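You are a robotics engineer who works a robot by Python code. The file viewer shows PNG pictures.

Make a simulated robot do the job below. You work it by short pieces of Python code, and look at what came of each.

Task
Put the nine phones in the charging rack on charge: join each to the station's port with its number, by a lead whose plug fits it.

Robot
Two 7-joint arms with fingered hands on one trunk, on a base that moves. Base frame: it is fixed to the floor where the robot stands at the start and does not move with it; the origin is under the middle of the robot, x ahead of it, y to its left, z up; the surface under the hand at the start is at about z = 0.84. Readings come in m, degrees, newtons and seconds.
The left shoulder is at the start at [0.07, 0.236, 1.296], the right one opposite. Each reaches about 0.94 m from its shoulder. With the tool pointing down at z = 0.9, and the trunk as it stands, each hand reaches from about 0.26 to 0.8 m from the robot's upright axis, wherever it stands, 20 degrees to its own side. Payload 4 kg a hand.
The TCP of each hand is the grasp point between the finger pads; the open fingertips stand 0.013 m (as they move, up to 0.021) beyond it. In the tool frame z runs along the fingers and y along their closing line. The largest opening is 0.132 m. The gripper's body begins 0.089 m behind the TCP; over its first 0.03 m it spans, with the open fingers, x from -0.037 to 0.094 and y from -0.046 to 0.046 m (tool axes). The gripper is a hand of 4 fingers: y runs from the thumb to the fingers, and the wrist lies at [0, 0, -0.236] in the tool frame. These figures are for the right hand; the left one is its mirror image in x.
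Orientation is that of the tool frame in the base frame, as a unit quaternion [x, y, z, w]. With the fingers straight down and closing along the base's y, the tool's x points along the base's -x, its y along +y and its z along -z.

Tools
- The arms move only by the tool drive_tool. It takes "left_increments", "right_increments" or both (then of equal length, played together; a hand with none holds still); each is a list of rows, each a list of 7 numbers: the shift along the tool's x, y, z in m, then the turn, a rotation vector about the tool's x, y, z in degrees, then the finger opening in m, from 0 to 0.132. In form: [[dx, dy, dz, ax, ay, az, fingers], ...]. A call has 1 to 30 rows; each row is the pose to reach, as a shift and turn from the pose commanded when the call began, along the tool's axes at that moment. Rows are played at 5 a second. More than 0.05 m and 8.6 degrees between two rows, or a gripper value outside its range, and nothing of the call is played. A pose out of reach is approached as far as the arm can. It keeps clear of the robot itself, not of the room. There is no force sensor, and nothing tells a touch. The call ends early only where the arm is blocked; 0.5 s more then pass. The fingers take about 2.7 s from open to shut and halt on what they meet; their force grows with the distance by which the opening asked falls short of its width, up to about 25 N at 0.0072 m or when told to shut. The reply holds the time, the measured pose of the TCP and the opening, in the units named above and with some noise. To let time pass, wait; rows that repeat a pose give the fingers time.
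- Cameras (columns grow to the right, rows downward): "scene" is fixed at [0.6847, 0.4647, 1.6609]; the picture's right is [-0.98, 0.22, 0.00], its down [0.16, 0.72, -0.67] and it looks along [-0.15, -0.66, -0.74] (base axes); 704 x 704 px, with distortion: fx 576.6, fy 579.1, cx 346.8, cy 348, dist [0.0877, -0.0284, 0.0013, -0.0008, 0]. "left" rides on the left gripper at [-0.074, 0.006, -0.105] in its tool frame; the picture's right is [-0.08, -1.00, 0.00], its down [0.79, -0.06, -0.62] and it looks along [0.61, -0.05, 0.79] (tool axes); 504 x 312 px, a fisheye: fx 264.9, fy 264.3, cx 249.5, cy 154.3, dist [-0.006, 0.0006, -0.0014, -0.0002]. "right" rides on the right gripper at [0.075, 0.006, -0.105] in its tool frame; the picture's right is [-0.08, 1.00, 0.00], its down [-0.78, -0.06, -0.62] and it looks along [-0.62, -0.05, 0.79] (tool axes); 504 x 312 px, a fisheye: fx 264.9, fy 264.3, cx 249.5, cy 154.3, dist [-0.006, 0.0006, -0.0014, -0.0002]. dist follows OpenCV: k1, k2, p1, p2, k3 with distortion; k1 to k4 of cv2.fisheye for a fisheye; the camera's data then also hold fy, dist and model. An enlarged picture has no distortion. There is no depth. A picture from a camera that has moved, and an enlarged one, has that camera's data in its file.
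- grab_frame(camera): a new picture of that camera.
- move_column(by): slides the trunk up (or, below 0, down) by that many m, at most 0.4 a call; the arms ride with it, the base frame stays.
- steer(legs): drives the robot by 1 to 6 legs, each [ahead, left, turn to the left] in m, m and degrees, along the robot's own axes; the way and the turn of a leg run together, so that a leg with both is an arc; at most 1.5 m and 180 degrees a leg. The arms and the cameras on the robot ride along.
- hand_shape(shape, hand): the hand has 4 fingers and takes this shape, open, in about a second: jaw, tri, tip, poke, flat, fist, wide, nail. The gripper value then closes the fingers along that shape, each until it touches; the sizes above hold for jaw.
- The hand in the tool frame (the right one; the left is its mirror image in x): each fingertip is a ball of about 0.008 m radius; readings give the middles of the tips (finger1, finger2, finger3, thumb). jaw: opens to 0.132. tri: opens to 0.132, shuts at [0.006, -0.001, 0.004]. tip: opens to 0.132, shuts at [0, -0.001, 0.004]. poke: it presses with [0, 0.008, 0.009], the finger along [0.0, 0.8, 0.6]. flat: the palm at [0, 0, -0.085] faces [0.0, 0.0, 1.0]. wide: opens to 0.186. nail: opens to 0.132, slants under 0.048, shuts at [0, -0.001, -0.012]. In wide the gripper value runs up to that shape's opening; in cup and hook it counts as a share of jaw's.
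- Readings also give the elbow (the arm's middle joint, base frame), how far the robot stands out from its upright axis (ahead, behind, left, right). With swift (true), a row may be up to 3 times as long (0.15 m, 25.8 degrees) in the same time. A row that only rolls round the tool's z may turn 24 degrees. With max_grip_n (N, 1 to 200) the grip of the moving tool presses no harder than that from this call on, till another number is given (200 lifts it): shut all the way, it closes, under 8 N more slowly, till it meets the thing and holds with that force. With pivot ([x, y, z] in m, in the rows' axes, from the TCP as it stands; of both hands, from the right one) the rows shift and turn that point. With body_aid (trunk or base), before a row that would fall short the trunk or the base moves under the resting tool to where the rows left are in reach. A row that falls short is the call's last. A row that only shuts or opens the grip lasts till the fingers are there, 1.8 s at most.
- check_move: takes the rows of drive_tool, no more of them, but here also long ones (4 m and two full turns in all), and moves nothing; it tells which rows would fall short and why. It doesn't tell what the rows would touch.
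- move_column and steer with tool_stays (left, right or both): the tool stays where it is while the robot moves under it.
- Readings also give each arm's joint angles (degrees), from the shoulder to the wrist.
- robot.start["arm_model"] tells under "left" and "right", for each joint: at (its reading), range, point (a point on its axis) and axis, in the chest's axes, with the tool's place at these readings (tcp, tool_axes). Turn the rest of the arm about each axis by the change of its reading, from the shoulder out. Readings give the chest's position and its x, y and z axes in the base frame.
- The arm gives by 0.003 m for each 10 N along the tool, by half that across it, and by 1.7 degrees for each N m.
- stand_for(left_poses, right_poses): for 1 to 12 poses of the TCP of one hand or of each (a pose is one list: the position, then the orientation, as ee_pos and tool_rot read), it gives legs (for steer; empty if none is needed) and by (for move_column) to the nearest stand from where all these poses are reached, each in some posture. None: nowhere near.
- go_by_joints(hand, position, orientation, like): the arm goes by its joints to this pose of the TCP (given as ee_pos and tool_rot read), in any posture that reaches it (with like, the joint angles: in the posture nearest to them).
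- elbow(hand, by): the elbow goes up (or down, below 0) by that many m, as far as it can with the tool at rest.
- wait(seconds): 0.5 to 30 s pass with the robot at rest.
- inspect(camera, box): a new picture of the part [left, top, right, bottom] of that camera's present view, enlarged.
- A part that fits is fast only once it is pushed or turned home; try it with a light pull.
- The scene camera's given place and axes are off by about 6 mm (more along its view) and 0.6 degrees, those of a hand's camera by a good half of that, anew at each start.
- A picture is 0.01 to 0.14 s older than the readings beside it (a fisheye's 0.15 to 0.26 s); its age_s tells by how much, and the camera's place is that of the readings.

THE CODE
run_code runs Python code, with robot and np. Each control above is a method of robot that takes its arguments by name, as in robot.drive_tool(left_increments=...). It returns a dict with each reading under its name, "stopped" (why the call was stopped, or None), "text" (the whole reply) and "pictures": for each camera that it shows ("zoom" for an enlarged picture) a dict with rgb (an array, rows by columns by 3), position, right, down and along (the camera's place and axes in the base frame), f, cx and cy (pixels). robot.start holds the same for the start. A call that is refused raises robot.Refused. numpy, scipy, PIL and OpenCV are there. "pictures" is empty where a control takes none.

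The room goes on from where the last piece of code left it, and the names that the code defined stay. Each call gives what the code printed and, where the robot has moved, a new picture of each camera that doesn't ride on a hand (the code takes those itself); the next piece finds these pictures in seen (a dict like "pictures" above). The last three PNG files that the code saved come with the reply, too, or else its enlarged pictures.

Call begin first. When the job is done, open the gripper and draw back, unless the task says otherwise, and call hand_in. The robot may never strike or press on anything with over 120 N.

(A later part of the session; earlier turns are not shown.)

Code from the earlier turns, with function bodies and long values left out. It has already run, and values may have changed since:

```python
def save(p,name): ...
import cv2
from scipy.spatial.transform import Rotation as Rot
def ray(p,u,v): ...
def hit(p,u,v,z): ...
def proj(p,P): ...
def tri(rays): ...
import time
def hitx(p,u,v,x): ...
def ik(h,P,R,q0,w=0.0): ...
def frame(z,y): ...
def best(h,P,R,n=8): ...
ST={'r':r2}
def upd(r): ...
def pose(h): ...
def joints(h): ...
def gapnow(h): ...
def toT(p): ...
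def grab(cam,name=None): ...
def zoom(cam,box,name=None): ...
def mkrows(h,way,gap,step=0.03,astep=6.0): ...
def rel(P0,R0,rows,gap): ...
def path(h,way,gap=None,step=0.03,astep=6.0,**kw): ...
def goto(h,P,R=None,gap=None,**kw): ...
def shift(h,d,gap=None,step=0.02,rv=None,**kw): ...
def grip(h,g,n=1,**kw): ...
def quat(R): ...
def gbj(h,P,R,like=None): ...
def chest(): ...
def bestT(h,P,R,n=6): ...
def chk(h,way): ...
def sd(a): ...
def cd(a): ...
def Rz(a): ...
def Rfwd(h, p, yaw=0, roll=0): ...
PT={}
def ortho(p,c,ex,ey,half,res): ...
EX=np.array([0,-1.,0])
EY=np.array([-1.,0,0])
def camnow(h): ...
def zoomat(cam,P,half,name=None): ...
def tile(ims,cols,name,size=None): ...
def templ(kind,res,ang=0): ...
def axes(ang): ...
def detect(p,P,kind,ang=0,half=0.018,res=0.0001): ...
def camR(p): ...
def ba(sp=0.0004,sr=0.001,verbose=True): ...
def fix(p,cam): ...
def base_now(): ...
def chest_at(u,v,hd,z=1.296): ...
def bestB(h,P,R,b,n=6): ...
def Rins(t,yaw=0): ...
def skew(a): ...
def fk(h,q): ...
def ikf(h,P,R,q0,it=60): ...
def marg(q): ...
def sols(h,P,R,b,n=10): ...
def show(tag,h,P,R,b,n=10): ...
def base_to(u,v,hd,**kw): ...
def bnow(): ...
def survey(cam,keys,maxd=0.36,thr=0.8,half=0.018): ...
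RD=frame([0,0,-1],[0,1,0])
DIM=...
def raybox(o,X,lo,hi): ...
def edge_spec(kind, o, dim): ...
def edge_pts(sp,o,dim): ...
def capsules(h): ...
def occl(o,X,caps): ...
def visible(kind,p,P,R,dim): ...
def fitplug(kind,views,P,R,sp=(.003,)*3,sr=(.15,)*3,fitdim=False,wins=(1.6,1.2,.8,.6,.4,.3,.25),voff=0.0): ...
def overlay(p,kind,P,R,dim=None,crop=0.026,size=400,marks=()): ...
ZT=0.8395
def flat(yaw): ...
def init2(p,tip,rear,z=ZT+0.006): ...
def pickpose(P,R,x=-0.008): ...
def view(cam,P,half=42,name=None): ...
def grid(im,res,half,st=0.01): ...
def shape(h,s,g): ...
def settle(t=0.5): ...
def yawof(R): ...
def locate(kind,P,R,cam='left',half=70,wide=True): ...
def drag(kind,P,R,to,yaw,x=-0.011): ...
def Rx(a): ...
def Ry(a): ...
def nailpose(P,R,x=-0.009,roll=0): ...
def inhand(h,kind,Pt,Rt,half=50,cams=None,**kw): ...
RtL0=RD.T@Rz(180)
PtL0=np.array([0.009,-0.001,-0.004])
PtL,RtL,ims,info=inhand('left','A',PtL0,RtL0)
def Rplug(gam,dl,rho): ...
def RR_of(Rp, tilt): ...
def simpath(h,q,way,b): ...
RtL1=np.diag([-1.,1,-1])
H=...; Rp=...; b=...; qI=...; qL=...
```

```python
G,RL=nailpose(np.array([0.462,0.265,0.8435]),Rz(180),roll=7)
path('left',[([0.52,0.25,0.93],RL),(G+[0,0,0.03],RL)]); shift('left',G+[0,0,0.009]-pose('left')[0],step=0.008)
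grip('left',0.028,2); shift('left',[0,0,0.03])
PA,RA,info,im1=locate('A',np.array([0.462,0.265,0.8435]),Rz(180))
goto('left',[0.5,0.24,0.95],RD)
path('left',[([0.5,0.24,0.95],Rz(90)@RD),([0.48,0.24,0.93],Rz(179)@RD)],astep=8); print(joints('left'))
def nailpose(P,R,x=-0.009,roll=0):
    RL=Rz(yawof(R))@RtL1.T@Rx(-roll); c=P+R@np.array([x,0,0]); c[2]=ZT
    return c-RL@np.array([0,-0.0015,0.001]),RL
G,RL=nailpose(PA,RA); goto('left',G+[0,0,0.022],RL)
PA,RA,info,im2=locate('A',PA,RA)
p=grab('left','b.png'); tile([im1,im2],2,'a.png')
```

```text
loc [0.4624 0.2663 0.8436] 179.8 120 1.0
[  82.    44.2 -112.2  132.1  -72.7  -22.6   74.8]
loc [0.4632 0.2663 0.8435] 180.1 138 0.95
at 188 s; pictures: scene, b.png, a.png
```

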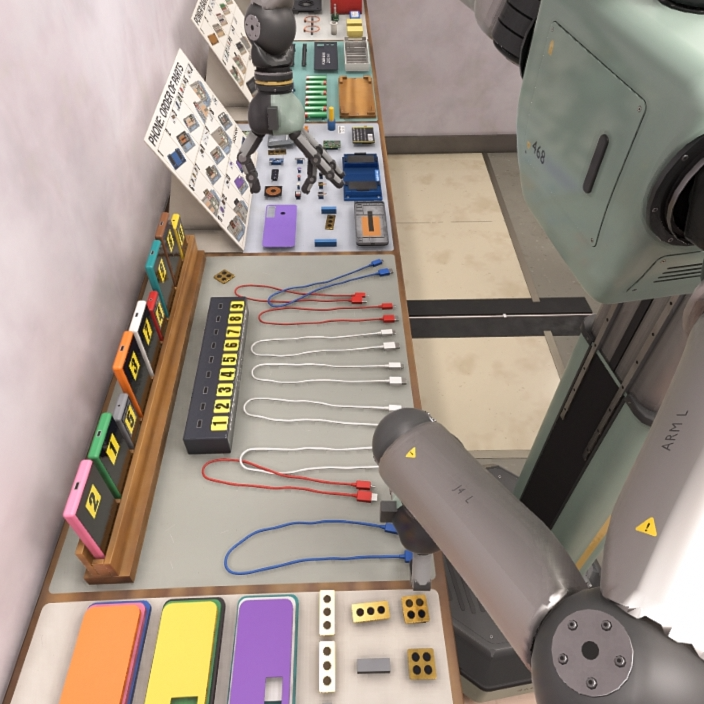

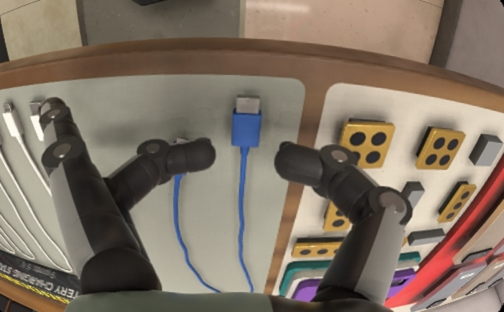

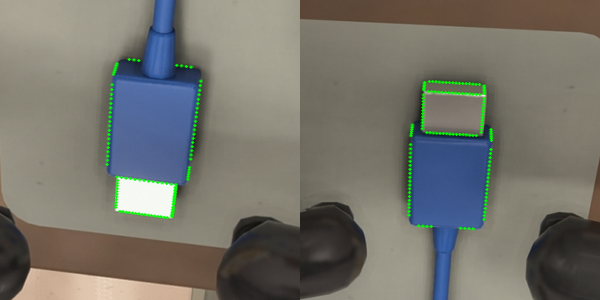

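```python
def plan(p,c,half=0.12,res=0.0005,z=ZT+0.006,st=0.02):
    c=np.array([round(c[0]/st)*st,round(c[1]/st)*st,z]); im=ortho(p,c,EX,EY,half,res).copy(); n=im.shape[0]//2
    for k in range(-int(half/st),int(half/st)+1):
        q=int(round(n+k*st/res))
        if 0<=q<im.shape[0]:
            im[q,::6]=(0,120,0); im[::6,q]=(0,120,0)
            if k%2==0:
                cv2.putText(im,f'{(c[0]-k*st)*100:.0f}',(1,q+4),0,0.42,(255,0,255),1,cv2.LINE_AA); cv2.putText(im,f'{(c[1]-k*st)*100:.0f}',(q-9,11),0,0.42,(255,0,255),1,cv2.LINE_AA)
    return im
def footprint(im,c,G,RL,gap,half=0.12,res=0.0005,st=0.02):
    c=np.array([round(c[0]/st)*st,round(c[1]/st)*st]); n=im.shape[0]//2
    px=lambda X:(int(round(n-(X[1]-c[1])/res)),int(round(n-(X[0]-c[0])/res)))
    for x,y0,y1 in ((0,gap/2,gap/2+0.036),(0,-gap/2,-gap/2-0.04),(0.023,0.09,0.11),(-0.023,0.09,0.11)):
        q=np.array([px(G+RL@[x+dx,y,0]) for dx,y in((-.009,y0),(.009,y0),(.009,y1),(-.009,y1))]); cv2.polylines(im,[q],True,(255,120,0),1,cv2.LINE_AA)
    return im
G,RL=nailpose(PA,RA,x=-0.007)
goto('left',G+[0,0,0.09],RL); settle()
v=view('left',G+[0.02,-0.03,0],120)
im=footprint(plan(v,G+[0,-0.04,0]),G+[0,-0.04,0],G,RL,0.026); tile([im],1,'a.png')
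```

```text
at 189 s; pictures: scene, a.png
```

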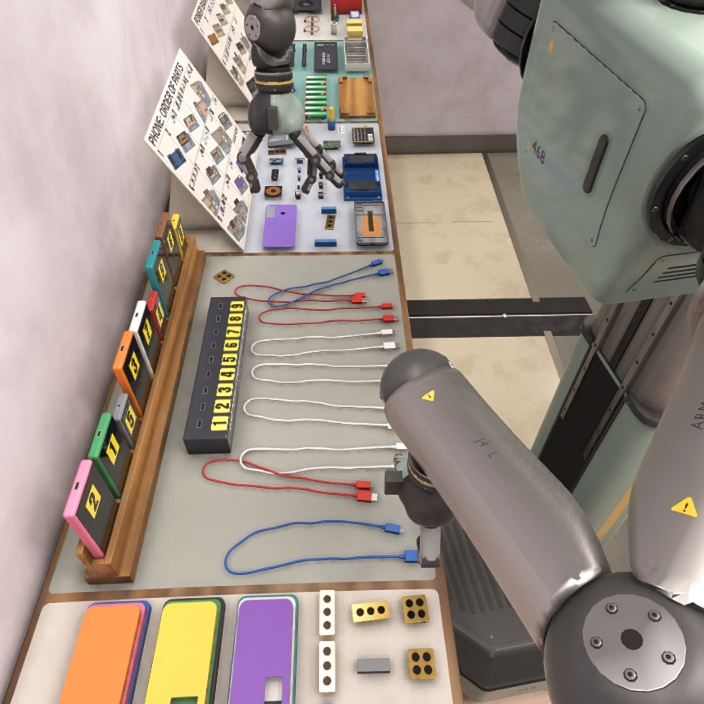

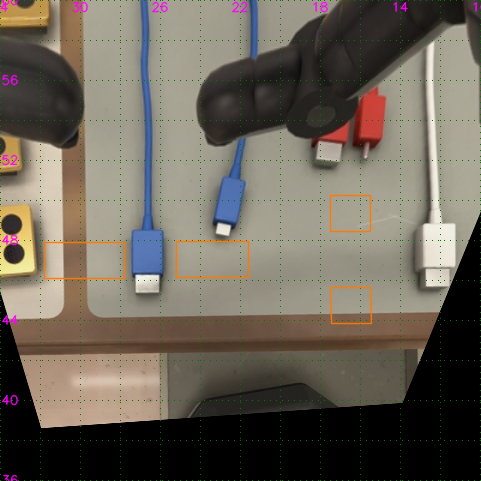

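```python
def nailpick(kind,P,R,x=-0.008,roll=2,press=0.0015):
    G,RL=nailpose(P,R,x,roll); G=G+[0,0,0.0005]
    goto('left',G+[0,0,0.014],RL); shift('left',G+[0,0,0.006]-pose('left')[0],step=0.008)
    e=pose('left')[0]-G-[0,0,0.006]; shift('left',np.array([0,0,-0.006-press+0.001])-0.5*e,step=0.004)
    grip('left',0.0,2,max_grip_n=5); g=gapnow('left'); dz=pose('left')[0]-G
    shift('left',[0,0,0.024],step=0.008); print('pick gap',g,gapnow('left'),'dz',dz)
    return inhand('left',kind,np.array([x,-0.0015,-0.003]),RtL1)
PtL,RtL,ims,info=nailpick('A',PA,RA)
def Lto(P,Rp): RLt=Rp@RtL.T; return (np.array(P)-RLt@PtL,RLt)
H=np.array([0.67,0.05,1.0]); RpH=Rplug(45,45,75)
way=[Lto([0.52,0.22,0.95],Rz(170)),Lto([0.6,0.14,1.0],Rplug(110,22,37)),Lto(H,RpH)]
print(chk('left',way)); print(pose('right')[0])
tile(ims,1,'a.png')
```

```text
pick gap 0.0102 0.01 dz [-0.001  -0.0014  0.0005]
in hand [-7.8 -3.7 -1.6] [176.6  -0.7 178.8] 104 0.94 sd [0.46 0.07 0.67] [1.2 0.7 0.6]
every row is in reach
left fingertips at the last pose, as now bent (base frame): [[0.612, -0.098, 0.928], [0.648, -0.09, 0.997], [0.581, -0.115, 0.958], [0.666, -0.086, 1.016]]
[ 0.6781 -0.2821  1.0993]
at 195 s; pictures: scene, a.png
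```

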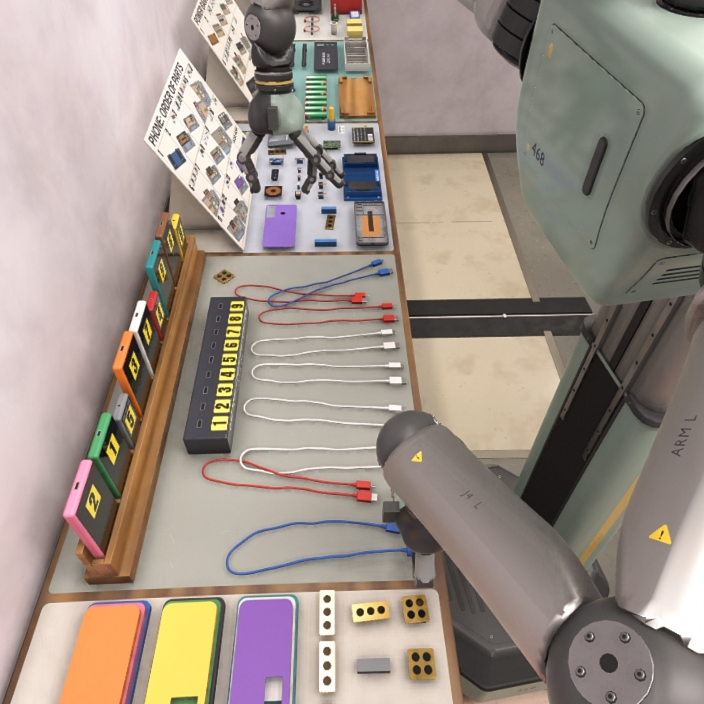

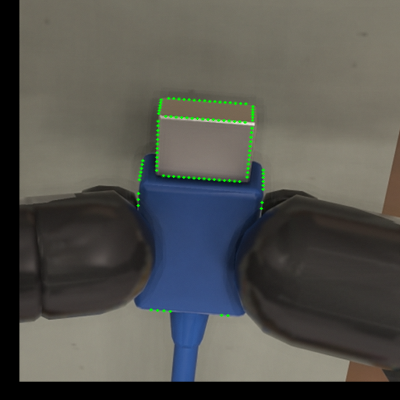

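```python
print(path('left',way),joints('left'))
PtL,RtL,ims,info=inhand('left','A',PtL,RtL)
def plugL(): Ph,Rh=pose('left'); return Ph+Rh@PtL,Rh@RtL
def rgrasp(P,Rp,tilt=15,x=-0.014):
    RRt=RR_of(Rp,tilt); return P+Rp@[x,0,0]-RRt@np.array([0,-0.001,0.0045]),RRt
P,Rp=plugL(); G,RRt=rgrasp(P,Rp)
pre=G+RRt@[0.02,0,-0.07]
grip('right',0.04)
w=[(pre+[0,-0.1,0.04],Rins(20,70)),(pre+RRt@[0.01,0,-0.04],RRt),(pre,RRt)]
print(chk('right',w)); print(path('right',w),joints('right')); settle()
a=grab('left'); b_=grab('right'); tile([a['rgb'],b_['rgb']],2,'a.png'); z=zoomat('scene',P,130,'b.png')
```

```text
True [  67.4   44.1 -123.9  110.5   27.8    0.6  -77.2]
in hand [-9.8 -2.9 -3.3] [179.8  24.9 178.3] 109 0.62 sd [0.66 0.07 0.95] [1.1 0.7 0.9]
every row is in reach
right fingertips at the last pose, as now bent (base frame): [[0.735, -0.22, 1.035], [0.678, -0.164, 1.051], [0.696, -0.23, 1.013], [0.647, -0.129, 1.081]]
True [  97.6   59.8 -117.7  122.   -26.2    6.9 -152.3]
at 211 s; pictures: scene, a.png, b.png
```

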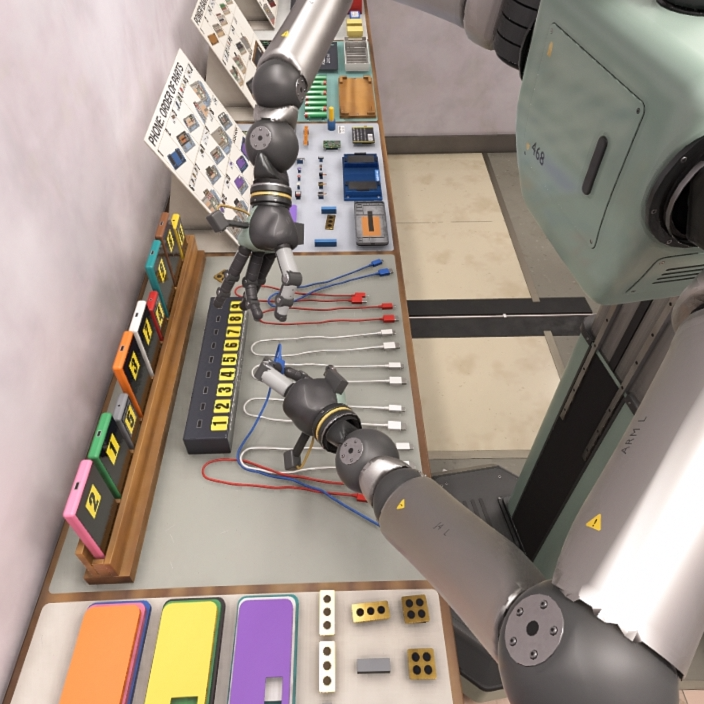

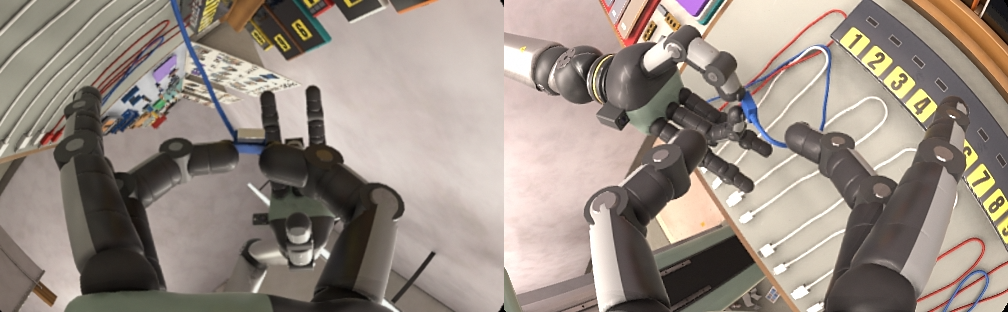

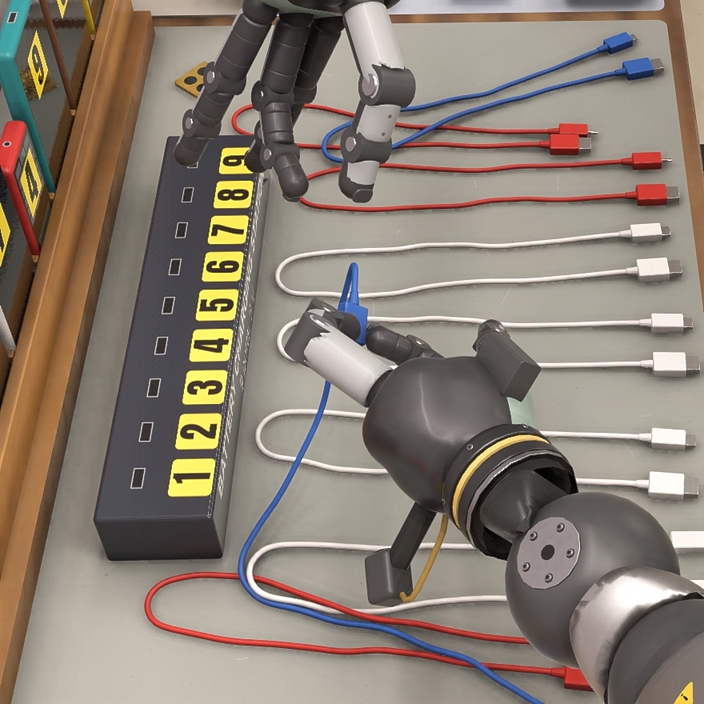

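```python
def multifit(kind,vs,inits,**kw):
    res=[]
    for P,R in inits:
        try: P,R,info=fitplug(kind,vs,P,R,**kw); res.append((info['inl']*info['n']**0.3,P,R,info))
        except Exception as e: pass
    res.sort(key=lambda a:-a[0]); return res[0][1:]
def eul(R): return Rot.from_matrix(R).as_euler('xyz',degrees=True).round(1)
def findL(kind,cams,angs,x=-0.008):
    settle(); Ph,Rh=pose('left'); c=Ph+Rh@[0,-0.003,-0.003]
    vs=[view(k,c,50 if k=='left' else 40) for k in cams]; vs=[v for v in vs if v is not None]
    inits=[(c-Rh@RtL1@Ry(a)@[x,0,0],Rh@RtL1@Ry(a)) for a in angs]
    P,R,info=multifit(kind,vs,inits,voff=0.0005 if len(vs)>1 else 0,sr=(.12,.25,.08),wins=(2.2,1.6,1.2,.8,.5,.3,.25))
    Pt=Rh.T@(P-Ph); Rt=Rh.T@R
    print('in left',(Pt*1000).round(1),eul(RtL1.T@Rt),info['n'],info['inl'],'sd',(info['sd'][:3]*1000).round(2),np.degrees(info['sd'][3:]).round(1))
    return Pt,Rt,[overlay(v,kind,P+o,R,size=400) for v,o in zip(vs,info['off'])],info
t0=time.time()
PtL,RtL,ims,info=findL('A',['left','right','scene'],[-15,-30,-45,-60]); print(time.time()-t0)
tile(ims,3,'a.png')
```

```text
in left [-7.6 -3.1 -9.3] [  5.6 -52.1  -1.1] 207 0.73 sd [0.41 0.36 0.34] [0.5 0.3 0.4]
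13.10106611251831
at 211 s; pictures: scene, a.png
```

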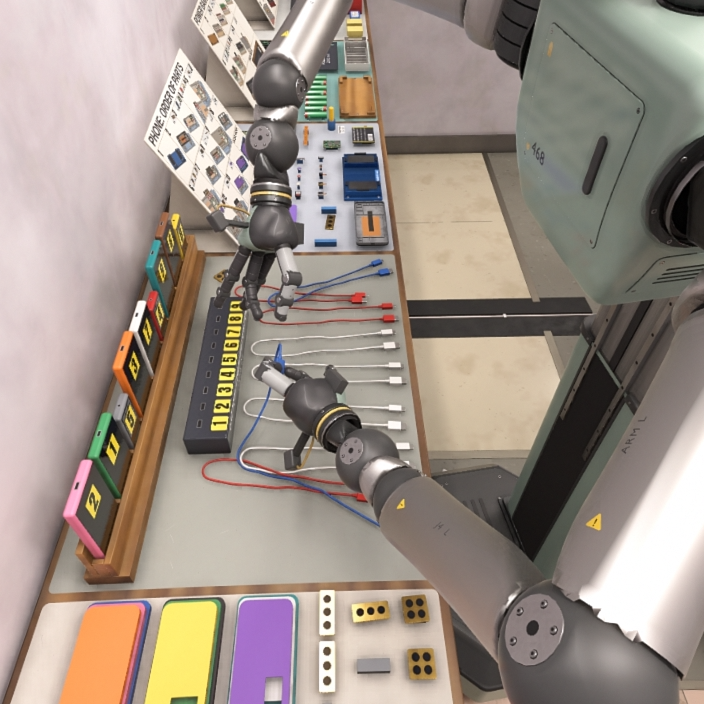

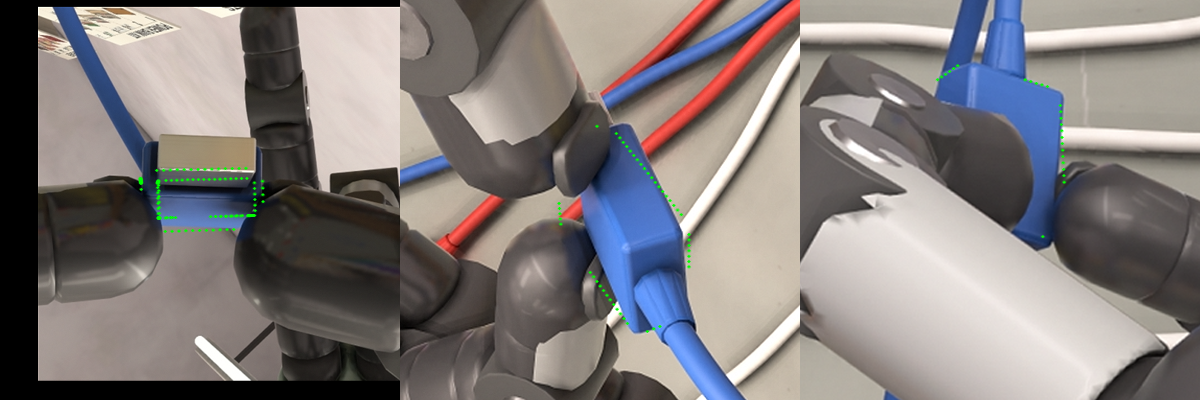

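```python
def respmaps(p,c,half=0.034,res=0.0002):
    # small virtual camera looking at c
    o=p['position']; z=c-o; D=np.linalg.norm(z); z/=D; x=np.array(p['right'])-z*(z@p['right']); x/=np.linalg.norm(x); y=np.cross(z,x)
    im=ortho(p,c,x,y,half,res).astype(np.float32); n=im.shape[0]//2
    valid=cv2.erode((im.sum(2)>0).astype(np.uint8),np.ones((7,7)))>0
    im=cv2.GaussianBlur(np.sqrt(im+8)*22,(0,0),0.8)
    gx=cv2.Sobel(im,cv2.CV_32F,1,0)/8;gy=cv2.Sobel(im,cv2.CV_32F,0,1)/8
    k=(gx**2+gy**2).argmax(2)[...,None]; gx=np.take_along_axis(gx,k,2)[...,0];gy=np.take_along_axis(gy,k,2)[...,0]
    m=np.tanh(np.hypot(gx,gy)/5); th=np.arctan2(gy,gx)
    occ=np.zeros(m.shape,np.uint8)
    for a,b,r in p.get('caps',[]):
        for s in np.linspace(a,b,10):
            d=s-o; t=d@z
            if 0.02<t<D+0.001: cv2.circle(occ,(int(n+d@x/t*D/res),int(n+d@y/t*D/res)),int((r-0.0005)*D/t/res),1,-1)
    out=[]
    for sp in (5,2):
        ker=cv2.getStructuringElement(cv2.MORPH_ELLIPSE,(2*sp+1,)*2); M=[]
        for j in range(12):
            r_=m*np.abs(np.cos(th-j*np.pi/12))**16*valid
            r_=0.5*cv2.GaussianBlur(cv2.dilate(r_,ker),(0,0),sp*0.6)+0.5*cv2.GaussianBlur(cv2.dilate(r_,np.ones((sp,sp))),(0,0),sp*0.4)-0.33
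            r_[(occ>0)|~valid]=0; M.append(r_)
        out.append(np.array(M))
    return dict(o=o,A=np.stack([x,y,z]),f=D/res,n=n,M=out)
def gmodel(kind):
    L,W,T,l,w,t=DIM[kind]; X=[];Dd=[];N1=[];N2=[];part=[];wt=[]
    for pa,(c,hs) in enumerate([(np.array([-L/2,0,0]),np.array([L/2-.0003,W/2-.0003,T/2-.0003])),(np.array([l/2,0,0]),np.array([l/2,w/2,t/2]))]):
        if pa==1 and kind=='R': continue
        for ax in range(3):
            a1,a2=(ax+1)%3,(ax+2)%3; n=max(1,int(round(2*hs[ax]/0.003)))
            for s1 in(-1,1):
                for s2 in(-1,1):
                    for tt in (np.arange(n)+.5)/n*2-1:
                        s=np.zeros(3);s[ax]=tt;s[a1]=s1;s[a2]=s2
                        if pa==1 and s[0]==-1: continue
                        X.append(c+s*hs);Dd.append(np.eye(3)[ax]);N1.append(np.eye(3)[a1]*s1);N2.append(np.eye(3)[a2]*s2);part.append(pa)
    cyl=[(-L-x,s*(0.003-x*0.1)) for x in(0.002,0.0045,0.007) for s in(-1,1)]+([(x,s*w/2) for x in(.0015,.004,.0065) for s in(-1,1)] if kind=='R' else [])
    return [np.array(a) for a in (X,Dd,N1,N2,part,cyl)]
def gscore(kind,gm,maps,P,R,lev):
    X,Dd,N1,N2,part,cyl=gm; L,W,T=DIM[kind][:3]; tot=np.zeros(len(P)); N=len(P)
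    for m in maps:
        o=np.einsum('nji,nj->ni',R,m['o']-P)
        f1=o@N1.T>(X*N1).sum(1); f2=o@N2.T>(X*N2).sum(1)
        w=np.where(part==0,(f1!=f2)+0.0,(f1|f2)*np.where(f1&f2,0.6,1))
        e=np.cross([1.,0,0],o); e/=np.linalg.norm(e,axis=1)[:,None]
        Xc=cyl[None,:,0,None]*np.array([1.,0,0])+cyl[None,:,1,None]*e[:,None]
        XX=np.concatenate([np.broadcast_to(X,(N,)+X.shape),Xc],1); DD=np.vstack([Dd,np.tile([1.,0,0],(len(cyl),1))]); w=np.hstack([w,np.ones((N,len(cyl)))*np.linalg.norm(o[:,1:],axis=1)[:,None]/np.linalg.norm(o,axis=1)[:,None]])
        k=np.r_[np.where(part==1)[0],len(X)+np.arange(len(cyl))]; d=XX[:,k]-o[:,None]+1e-12
        t1=(np.array([-L,-W/2,-T/2])-o[:,None])/d;t2=(np.array([0,W/2,T/2])-o[:,None])/d; tn=np.minimum(t1,t2).max(2)
        w[:,k]*=~((tn<np.maximum(t1,t2).min(2))&(tn<0.999))
        Rc=m['A']@R; Q=np.einsum('nij,nkj->nki',Rc,XX)+((P-m['o'])@m['A'].T)[:,None]; Tg=np.einsum('nij,kj->nki',Rc,DD)
        uv=Q[...,:2]/Q[...,2:]; tg=Tg[...,:2]-uv*Tg[...,2:]; w=w*np.minimum(1,np.linalg.norm(tg,axis=2)*1.3)
        j=np.rint((np.arctan2(tg[...,1],tg[...,0])+np.pi/2)/(np.pi/12)).astype(int)%12; uv=np.clip(np.rint(uv*m['f']+m['n']).astype(int),0,2*m['n'])
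        tot+=(m['M'][lev][j,uv[...,1],uv[...,0]]*w).sum(1)
    return tot
def gsearch(kind,vs,c,R0,xg,lo,hi,N=500,gens=45,seed=0):
    # c: grip point, xg: its x in the plug; params: shift (plug axes of R0), euler x,y,z (deg)
    maps=[respmaps(v,c) for v in vs]; gm=gmodel(kind); rs=np.random.RandomState(seed); lo=np.array(lo,float);hi=np.array(hi,float)
    def mk(x):
        R=R0@Rot.from_euler('xzy',x[:,[3,5,4]],degrees=True).as_matrix(); return c+x[:,:3]@R0.T-R[:,:,0]*xg,R
    ev=lambda x,lev:gscore(kind,gm,maps,*mk(x),lev)
    x=lo+(hi-lo)*rs.rand(N*8,6); s=ev(x,0); k=np.argsort(-s)[:N]; x=x[k]; s=s[k]; lev=0
    for g in range(gens):
        if g==int(gens*0.6): lev=1; s=ev(x,1)
        sg=(hi-lo)*0.12*(0.12**(g/gens))*np.array([1,1,1,1,0.4,1]); y=np.clip(x+rs.randn(*x.shape)*sg*(rs.rand(*x.shape)<0.6),lo,hi); t=ev(y,lev); b=t>s; x[b]=y[b]; s[b]=t[b]
        if g%6==5: k=np.argsort(-s); k=np.r_[k[:N*2//3],k[:N-N*2//3]]; x=x[k]; s=s[k]
    k=s.argmax(); P,R=mk(x[k:k+1]); return P[0],R[0],s[k]
def findL(kind,cams,x=-0.008,ar=(-80,40)):
    settle(); Ph,Rh=pose('left'); c=Ph+Rh@[0,-0.0025,-0.003]
    vs=[view(k,c,70 if k=='left' else 45) for k in cams]; vs=[v for v in vs if v is not None]; ST['vs']=vs
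    P,R,s=gsearch(kind,vs,c,Rh@RtL1,x,[-.006,-.003,-.006,-15,ar[0],-12],[.006,.003,.006,15,ar[1],12])
    P,R,info=fitplug(kind,vs,P,R,voff=0.0005 if len(vs)>1 else 0,sp=(.0015,)*3,sr=(.05,)*3,wins=(.8,.5,.35,.25))
    Pt=Rh.T@(P-Ph); Rt=Rh.T@R
    print('in left',(Pt*1000).round(1),eul(RtL1.T@Rt),'score',s.round(1),info['n'],info['inl'])
    return Pt,Rt,[overlay(v,kind,P+o,R,size=330) for v,o in zip(vs,info['off'])],info
t0=time.time()
PtL,RtL,ims,info=findL('A',['left','right','scene']); print(time.time()-t0,info)
tile(ims,3,'a.png')
```

```text
in left [-10.1  -2.7  -7. ] [  1.4 -41.8  -0.5] score 34.1 226 0.92
9.968829870223999 {'n': 226, 'inl': 0.92, 'dim': array([0.022 , 0.016 , 0.008 , 0.0088, 0.0116, 0.0045]), 'off': array([[ 0.    , -0.0002, -0.0005],
       [-0.0002,  0.0005,  0.0001],
       [ 0.0002, -0.0003,  0.0003]]), 'sd': array([0.0004, 0.0003, 0.0003, 0.0061, 0.0037, 0.0049])}
at 212 s; pictures: scene, a.png
```

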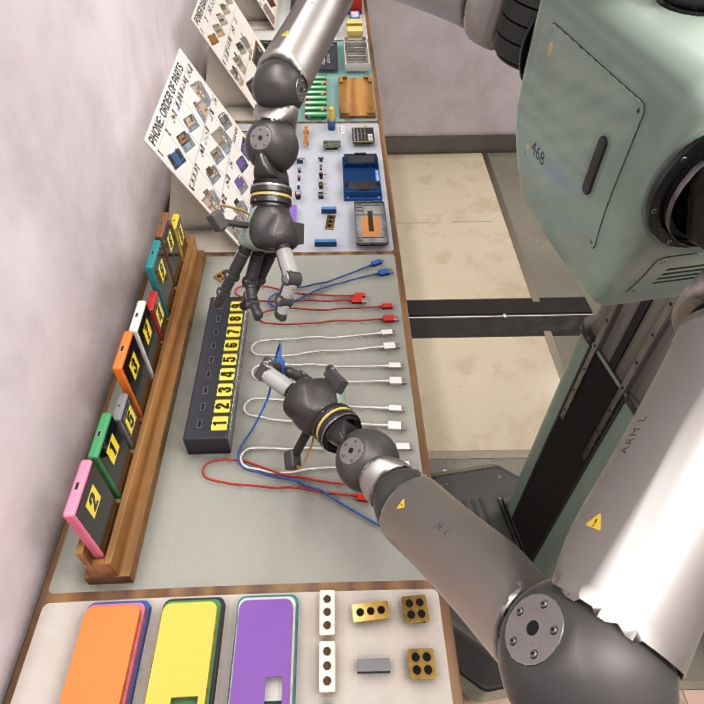

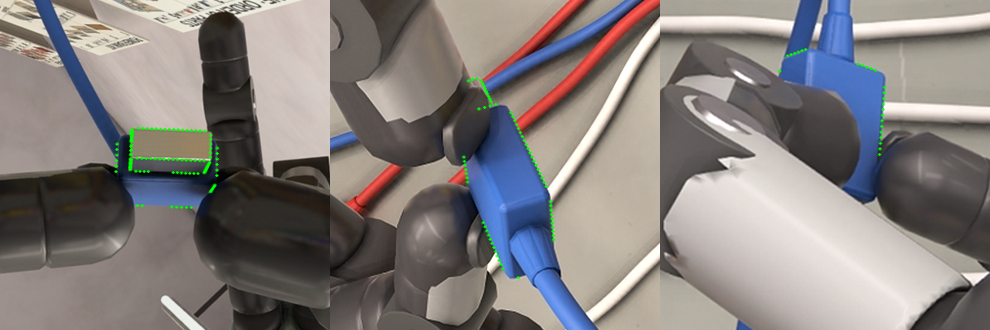

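```python
P,Rp=plugL(); print(P,Rp)
G,RRt=rgrasp(P,Rp); print(chk('right',[(G+RRt@[0.02,0,-0.07],RRt),(G,RRt)]))
grip('left',0.0,2,max_grip_n=12); print(gapnow('left'))
for gam,dl,rho in [(60,50,80),(45,50,80),(60,60,70)]:
    Rq=Rplug(gam,dl,rho); q,m,e=simpath('left',joints('left'),[Lto(H,Rq)],bnow()); q2,m2,e2=simpath('right',joints('right'),[rgrasp(H,Rq)],bnow())
    print(gam,dl,rho,q.round(),round(m),round(e,3),q2.round(),round(m2),round(e2,3))
```

```text
[0.6681 0.057  0.9986] [[ 0.0386 -0.7012 -0.7119]
 [ 0.9346 -0.2268  0.2741]
 [-0.3537 -0.6759  0.6466]]
every row is in reach
right fingertips at the last pose, as now bent (base frame): [[0.743, -0.152, 0.957], [0.678, -0.113, 0.984], [0.705, -0.163, 0.932], [0.641, -0.09, 1.023]]
0.0077
60 50 80 [ 23.  30. -74.  77.  23.  57. -87.] 38 0.0 [  95.   37. -112.  121.  -48.  -17. -143.] 20 0.0
45 50 80 [ 31.  28. -76.  68.  14.  70. -83.] 37 0.0 [  94.   33. -111.  124.  -54.  -25. -122.] 19 0.0
60 60 70 [ 23.  29. -72.  75.  19.  61. -75.] 38 0.0 [  99.   30. -113.  114.  -54.   -5. -129.] 22 0.0
at 213 s; pictures: scene
```

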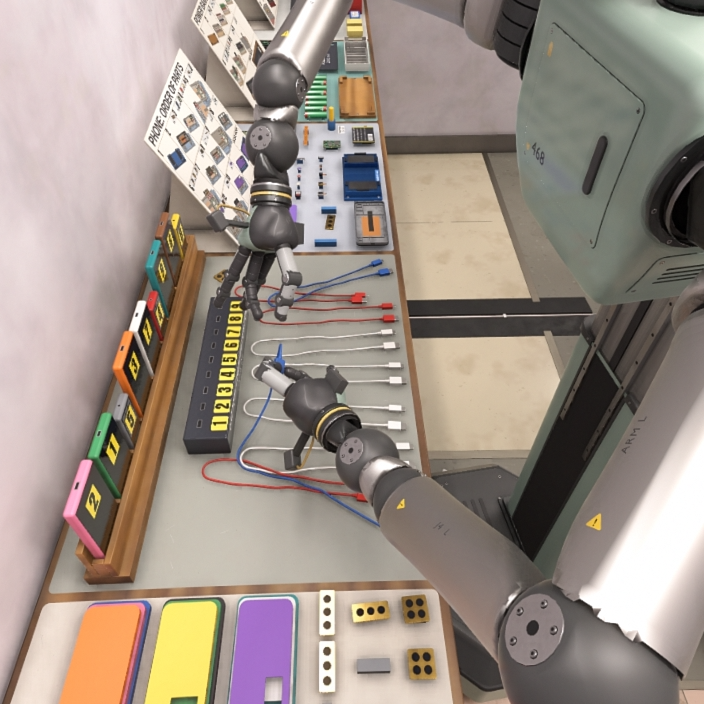

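```python
H=np.array([0.67,0.06,1.02]); Rq=Rplug(72,28,70); print(Lto(H,Rq)[1][:,2])
shift('right',[0,-0.02,0.03])
print(path('left',[Lto(H,Rq)]),joints('left'))
P,Rp=plugL(); G,RRt=rgrasp(P,Rp); pre=G+RRt@[0.025,0,-0.055]
print(path('right',[(pre,RRt)]),joints('right'))
PtL,RtL,ims,info=findL('A',['left','right','scene'])
b_=grab('right'); tile(ims,3,'a.png'); save(b_,'b.png')
```

```text
[ 0.456  -0.884   0.1028]
True [  57.7   40.  -122.    96.7   45.9   22.7  -86.3]
True [  98.9   59.6 -119.4  128.5  -22.1   -4.3 -165.2]
in left [-11.1  -1.1  -5.3] [ -1.9 -42.5   3.2] score 31.6 245 0.75
at 217 s; pictures: scene, a.png, b.png
```

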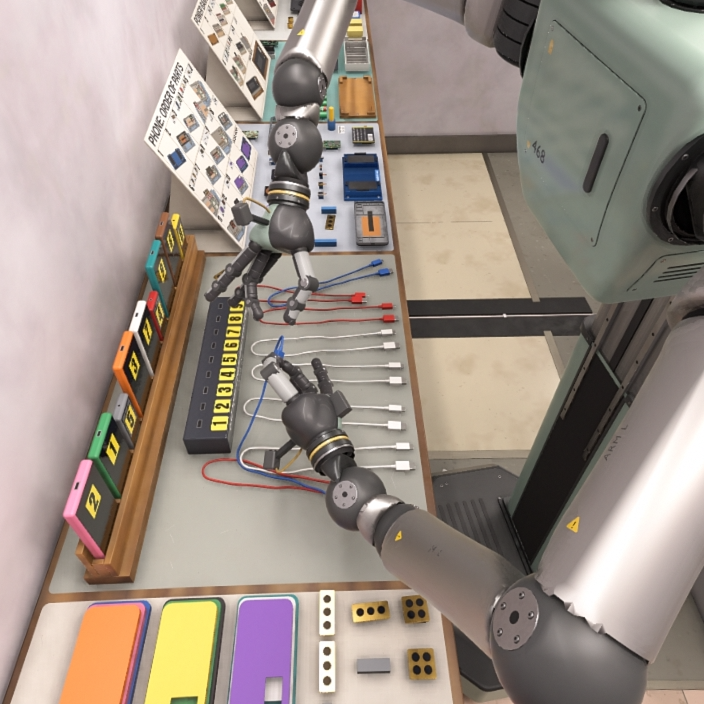

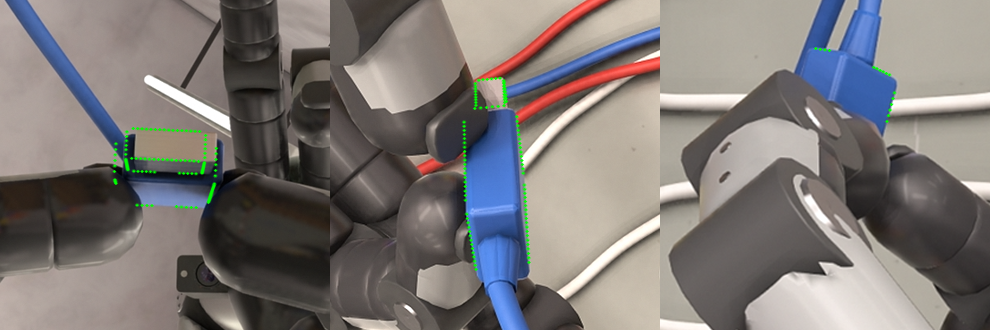

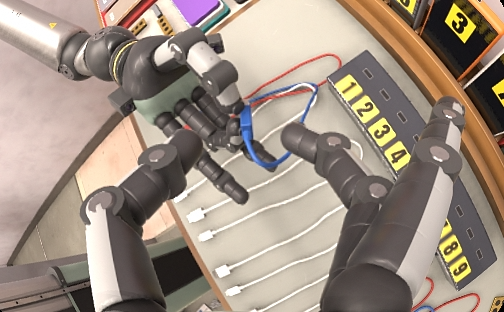

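```python
def solve(kind,vs,c,R0,xg,lo,hi,tries=2,N=400,gens=40):
    best_=None; gm=gmodel(kind)
    for seed in range(tries):
        P,R,s=gsearch(kind,vs,c,R0,xg,lo,hi,N=N,gens=gens,seed=seed); ws=vs; offs=np.zeros((len(vs),3))
        if len(vs)>1:
            g=np.arange(-.002,.00201,.0002); g=np.stack(np.meshgrid(g,g),-1).reshape(-1,2); ws=[]
            for i,v in enumerate(vs):
                m=respmaps(v,c); d=g@m['A'][:2]; sc=gscore(kind,gm,[m],P+d,np.tile(R,(len(d),1,1)),1)-0.3*(np.linalg.norm(d,axis=1)/0.001)**2
                offs[i]=d[sc.argmax()]; w=dict(v); w['position']=v['position']-offs[i]; w['caps']=[(a-offs[i],b-offs[i],r) for a,b,r in v['caps']]; ws.append(w)
        P,R,info=fitplug(kind,ws,P,R,voff=0.0006 if len(vs)>1 else 0,sp=(.0015,)*3,sr=(.05,)*3,wins=(.7,.45,.3,.25)); info['off']=info['off']+offs; info['s']=s
        if best_ is None or info['inl']>best_[2]['inl']: best_=(P,R,info)
        if info['inl']>=0.86: break
    return best_
def findL(kind,cams,x=-0.009,ar=(-80,40),rr=15):
    settle(); Ph,Rh=pose('left'); c=Ph+Rh@[0,-0.0025,-0.003]
    vs=[view(k,c,70 if k=='left' else 45) for k in cams]; vs=[v for v in vs if v is not None]; ST['vs']=vs
    P,R,info=solve(kind,vs,c,Rh@RtL1,x,[-.006,-.004,-.006,-rr,ar[0],-12],[.006,.004,.006,rr,ar[1],12])
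    ims=[overlay(v,kind,P+o,R,size=330) for v,o in zip(vs,info['off'])]
    if 'right' in cams and len(vs)==len(cams): P=P+info['off'][cams.index('right')]
    Pt=Rh.T@(P-Ph); Rt=Rh.T@R
    print('in left',(Pt*1000).round(1),eul(RtL1.T@Rt),'score',info['s'].round(1),info['n'],info['inl'],(info['off']*1000).round(1).tolist())
    return Pt,Rt,ims,info
PtL,RtL,ims,info=findL('A',['left','right'])
P,Rp=plugL(); G,RRt=rgrasp(P,Rp,x=-0.0155)
grip('right',0.03)
print(path('right',[(G+RRt@[0.012,0,-0.015],RRt),(G,RRt)],step=0.012),joints('right'),RRt.T@(pose('right')[0]-G)); settle()
a=view('left',P,80); b_=view('right',P,80); tile(ims,2,'a.png'); tile([a['rgb'],b_['rgb']],2,'b.png')
```

```text
in left [-10.3  -1.5  -4.9] [  1.2 -42.5  -1.3] score 22.9 247 0.79 [[0.7, 0.5, 0.0], [-0.6, -0.3, 0.1]]
True [  89.4   53.5 -120.4  123.1  -14.2   -8.1 -171.8] [0.0004 0.0011 0.0013]
at 221 s; pictures: scene, a.png, b.png
```

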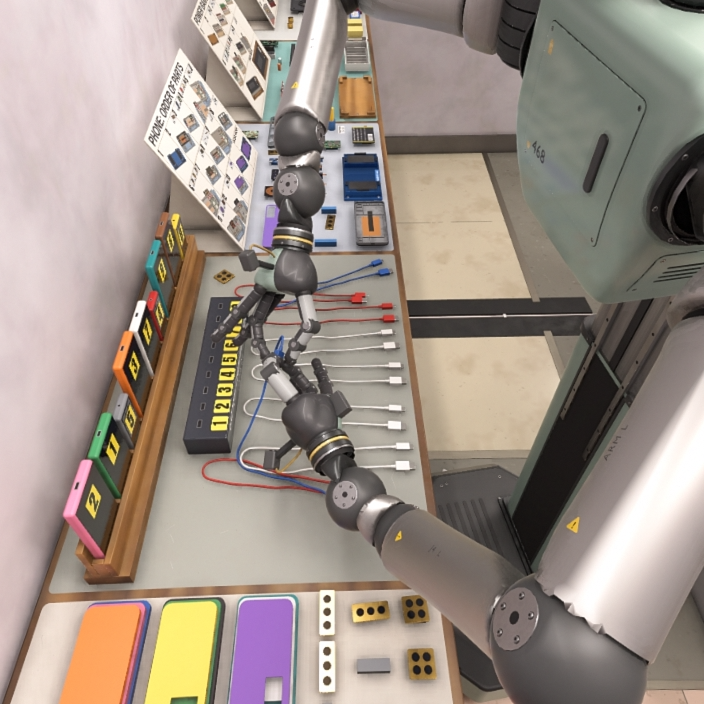

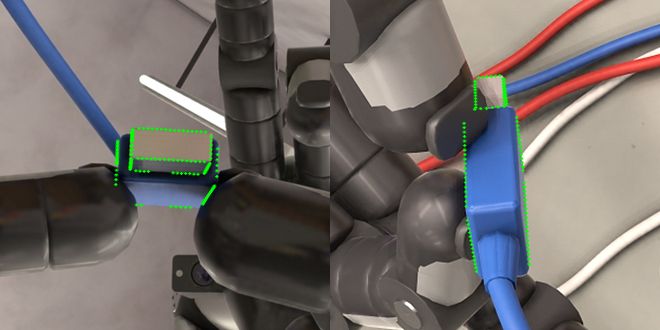

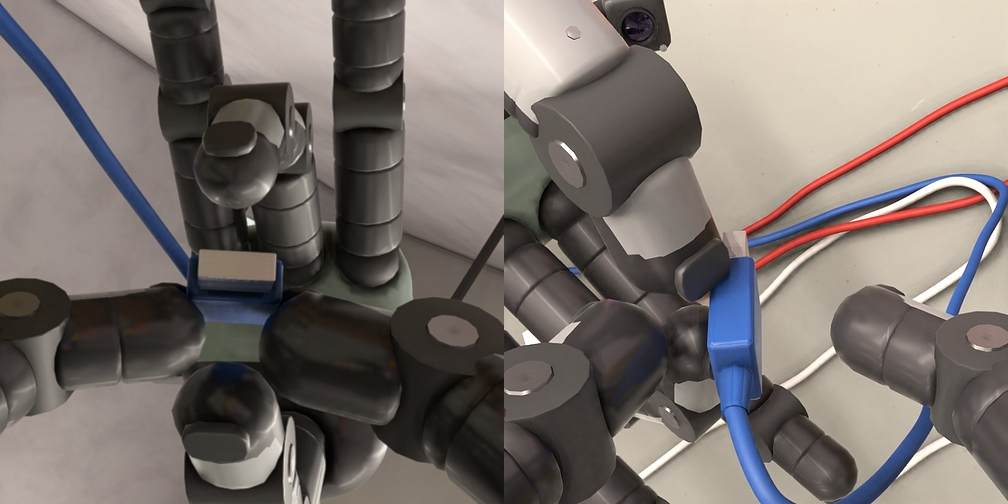

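```python
def tshift(h,d,**kw): return shift(h,pose(h)[1]@np.array(d,float),**kw)
tshift('right',[0,-0.0018,-0.0008])
grip('right',0.0,2,max_grip_n=10); print(gapnow('right'),ST['r']['right_fingertips'][1::2]); settle()
a=view('left',P,80); b_=view('right',P,80)
grip('left',0.03,2); grip('right',0.0,2,max_grip_n=25); print(gapnow('right'),ST['r']['right_fingertips'][1::2]); settle()
c_=view('left',P,80); d_=view('right',P,80)
tile([a['rgb'],b_['rgb'],c_['rgb'],d_['rgb']],2,'a.png',(420,420))
```

```text
0.0048 [[0.0001, 0.0088, 0.0057], [0.0006, -0.0131, 0.0028]]
0.0046 [[0.0001, 0.0088, 0.0057], [0.0005, -0.011, 0.0017]]
at 227 s; pictures: scene, a.png
```

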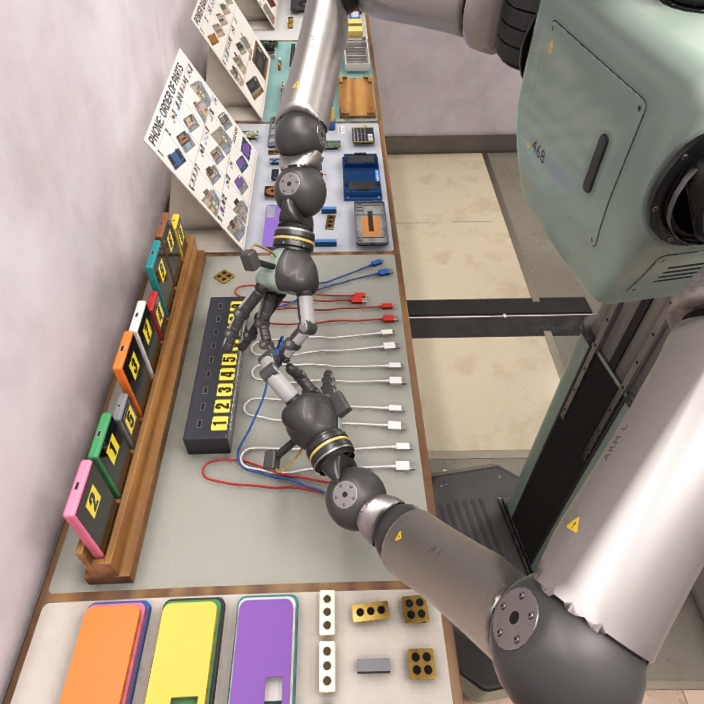

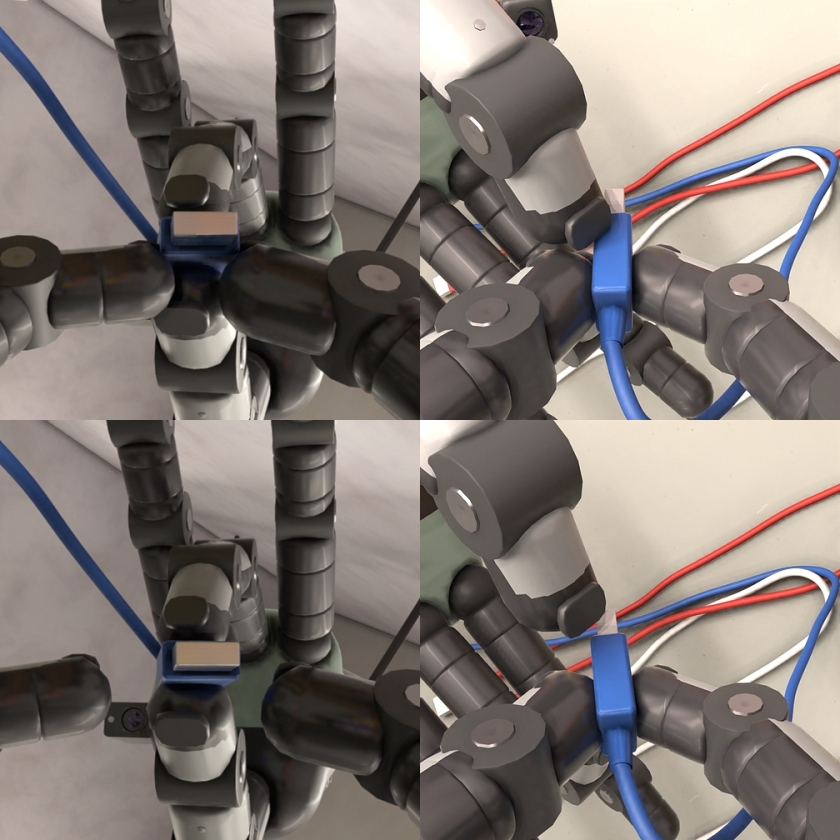

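```python
RtR0=RR_of(np.eye(3),15).T; PtR0=np.array([0,-0.001,0.0045])+RtR0@[0.0155,0,0]
PtR,RtR=PtR0,RtR0
def Rto(P,Rp): RRt=Rp@RtR.T; return (np.array(P)-RRt@PtR,RRt)
def plugR(): Ph,Rh=pose('right'); return Ph+Rh@PtR,Rh@RtR
def findR(kind,cams,wide=True):
    settle(); P,R=plugR(); Ph,Rh=pose('right'); c=P+R@[-0.012,0,0]
    vs=[view(k,P+R@[-0.006,0,0],60 if k!='scene' else 40) for k in cams]; vs=[v for v in vs if v is not None]; ST['vs']=vs
    d=np.array([.005,.005,.002,10,10,30]) if wide else np.array([.002,.002,.0015,4,4,6])
    P,R,info=solve(kind,vs,c,R,-0.012,-d,d)
    ims=[overlay(v,kind,P+o,R,size=330) for v,o in zip(vs,info['off'])]
    P=P+info['off'][cams.index('right')]
    Pt=Rh.T@(P-Ph); Rt=Rh.T@R
    print('in right',(Pt*1000).round(1),eul(RtR0.T@Rt),'score',info['s'].round(1),info['n'],info['inl'],(info['off']*1000).round(1).tolist())
    return Pt,Rt,ims,info
tshift('left',[0,0,-0.07]); print(pose('left')[0])
PtR,RtR,ims,info=findR('A',['right','left','scene']); tile(ims,3,'a.png')
shift('left',[-0.05,0.1,0.02])
RP=Rz(1.0)@Ry(90)
w=[Rto([0.72,0.06,1.02],Rplug(36,60,35)),Rto(PT[1]+[-0.02,0,0.09],RP),Rto(PT[1]+[0,0,0.05],RP)]
print(chk('right',w)); print(path('right',w),joints('right'))
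PtR,RtR,ims,info=findR('A',['right','scene']); tile(ims,2,'b.png'); p=grab('right','c.png')
```

```text
[0.6319 0.1117 1.017 ]
in right [ 6.2 -0.8 18.7] [ 2.9 -4.3 -2.6] score 34.1 371 0.89 [[0.7, 0.2, -0.3], [-1.6, 0.2, 1.3], [-0.4, -0.2, 0.1]]
every row is in reach
right fingertips at the last pose, as now bent (base frame): [[0.719, -0.119, 0.952], [0.791, -0.107, 0.952], [0.716, -0.076, 0.971], [0.81, -0.111, 0.954]]
True [  84.7   18.  -104.3   67.5  -60.8   14.2  -31.1]
in right [ 5.4 -3.9 17.9] [ 3.4 -5.7 -2.1] score 20.2 160 0.89 [[0.2, -0.1, -0.2], [0.4, 0.0, 0.0]]
at 238 s; pictures: scene, a.png, b.png, c.png
```

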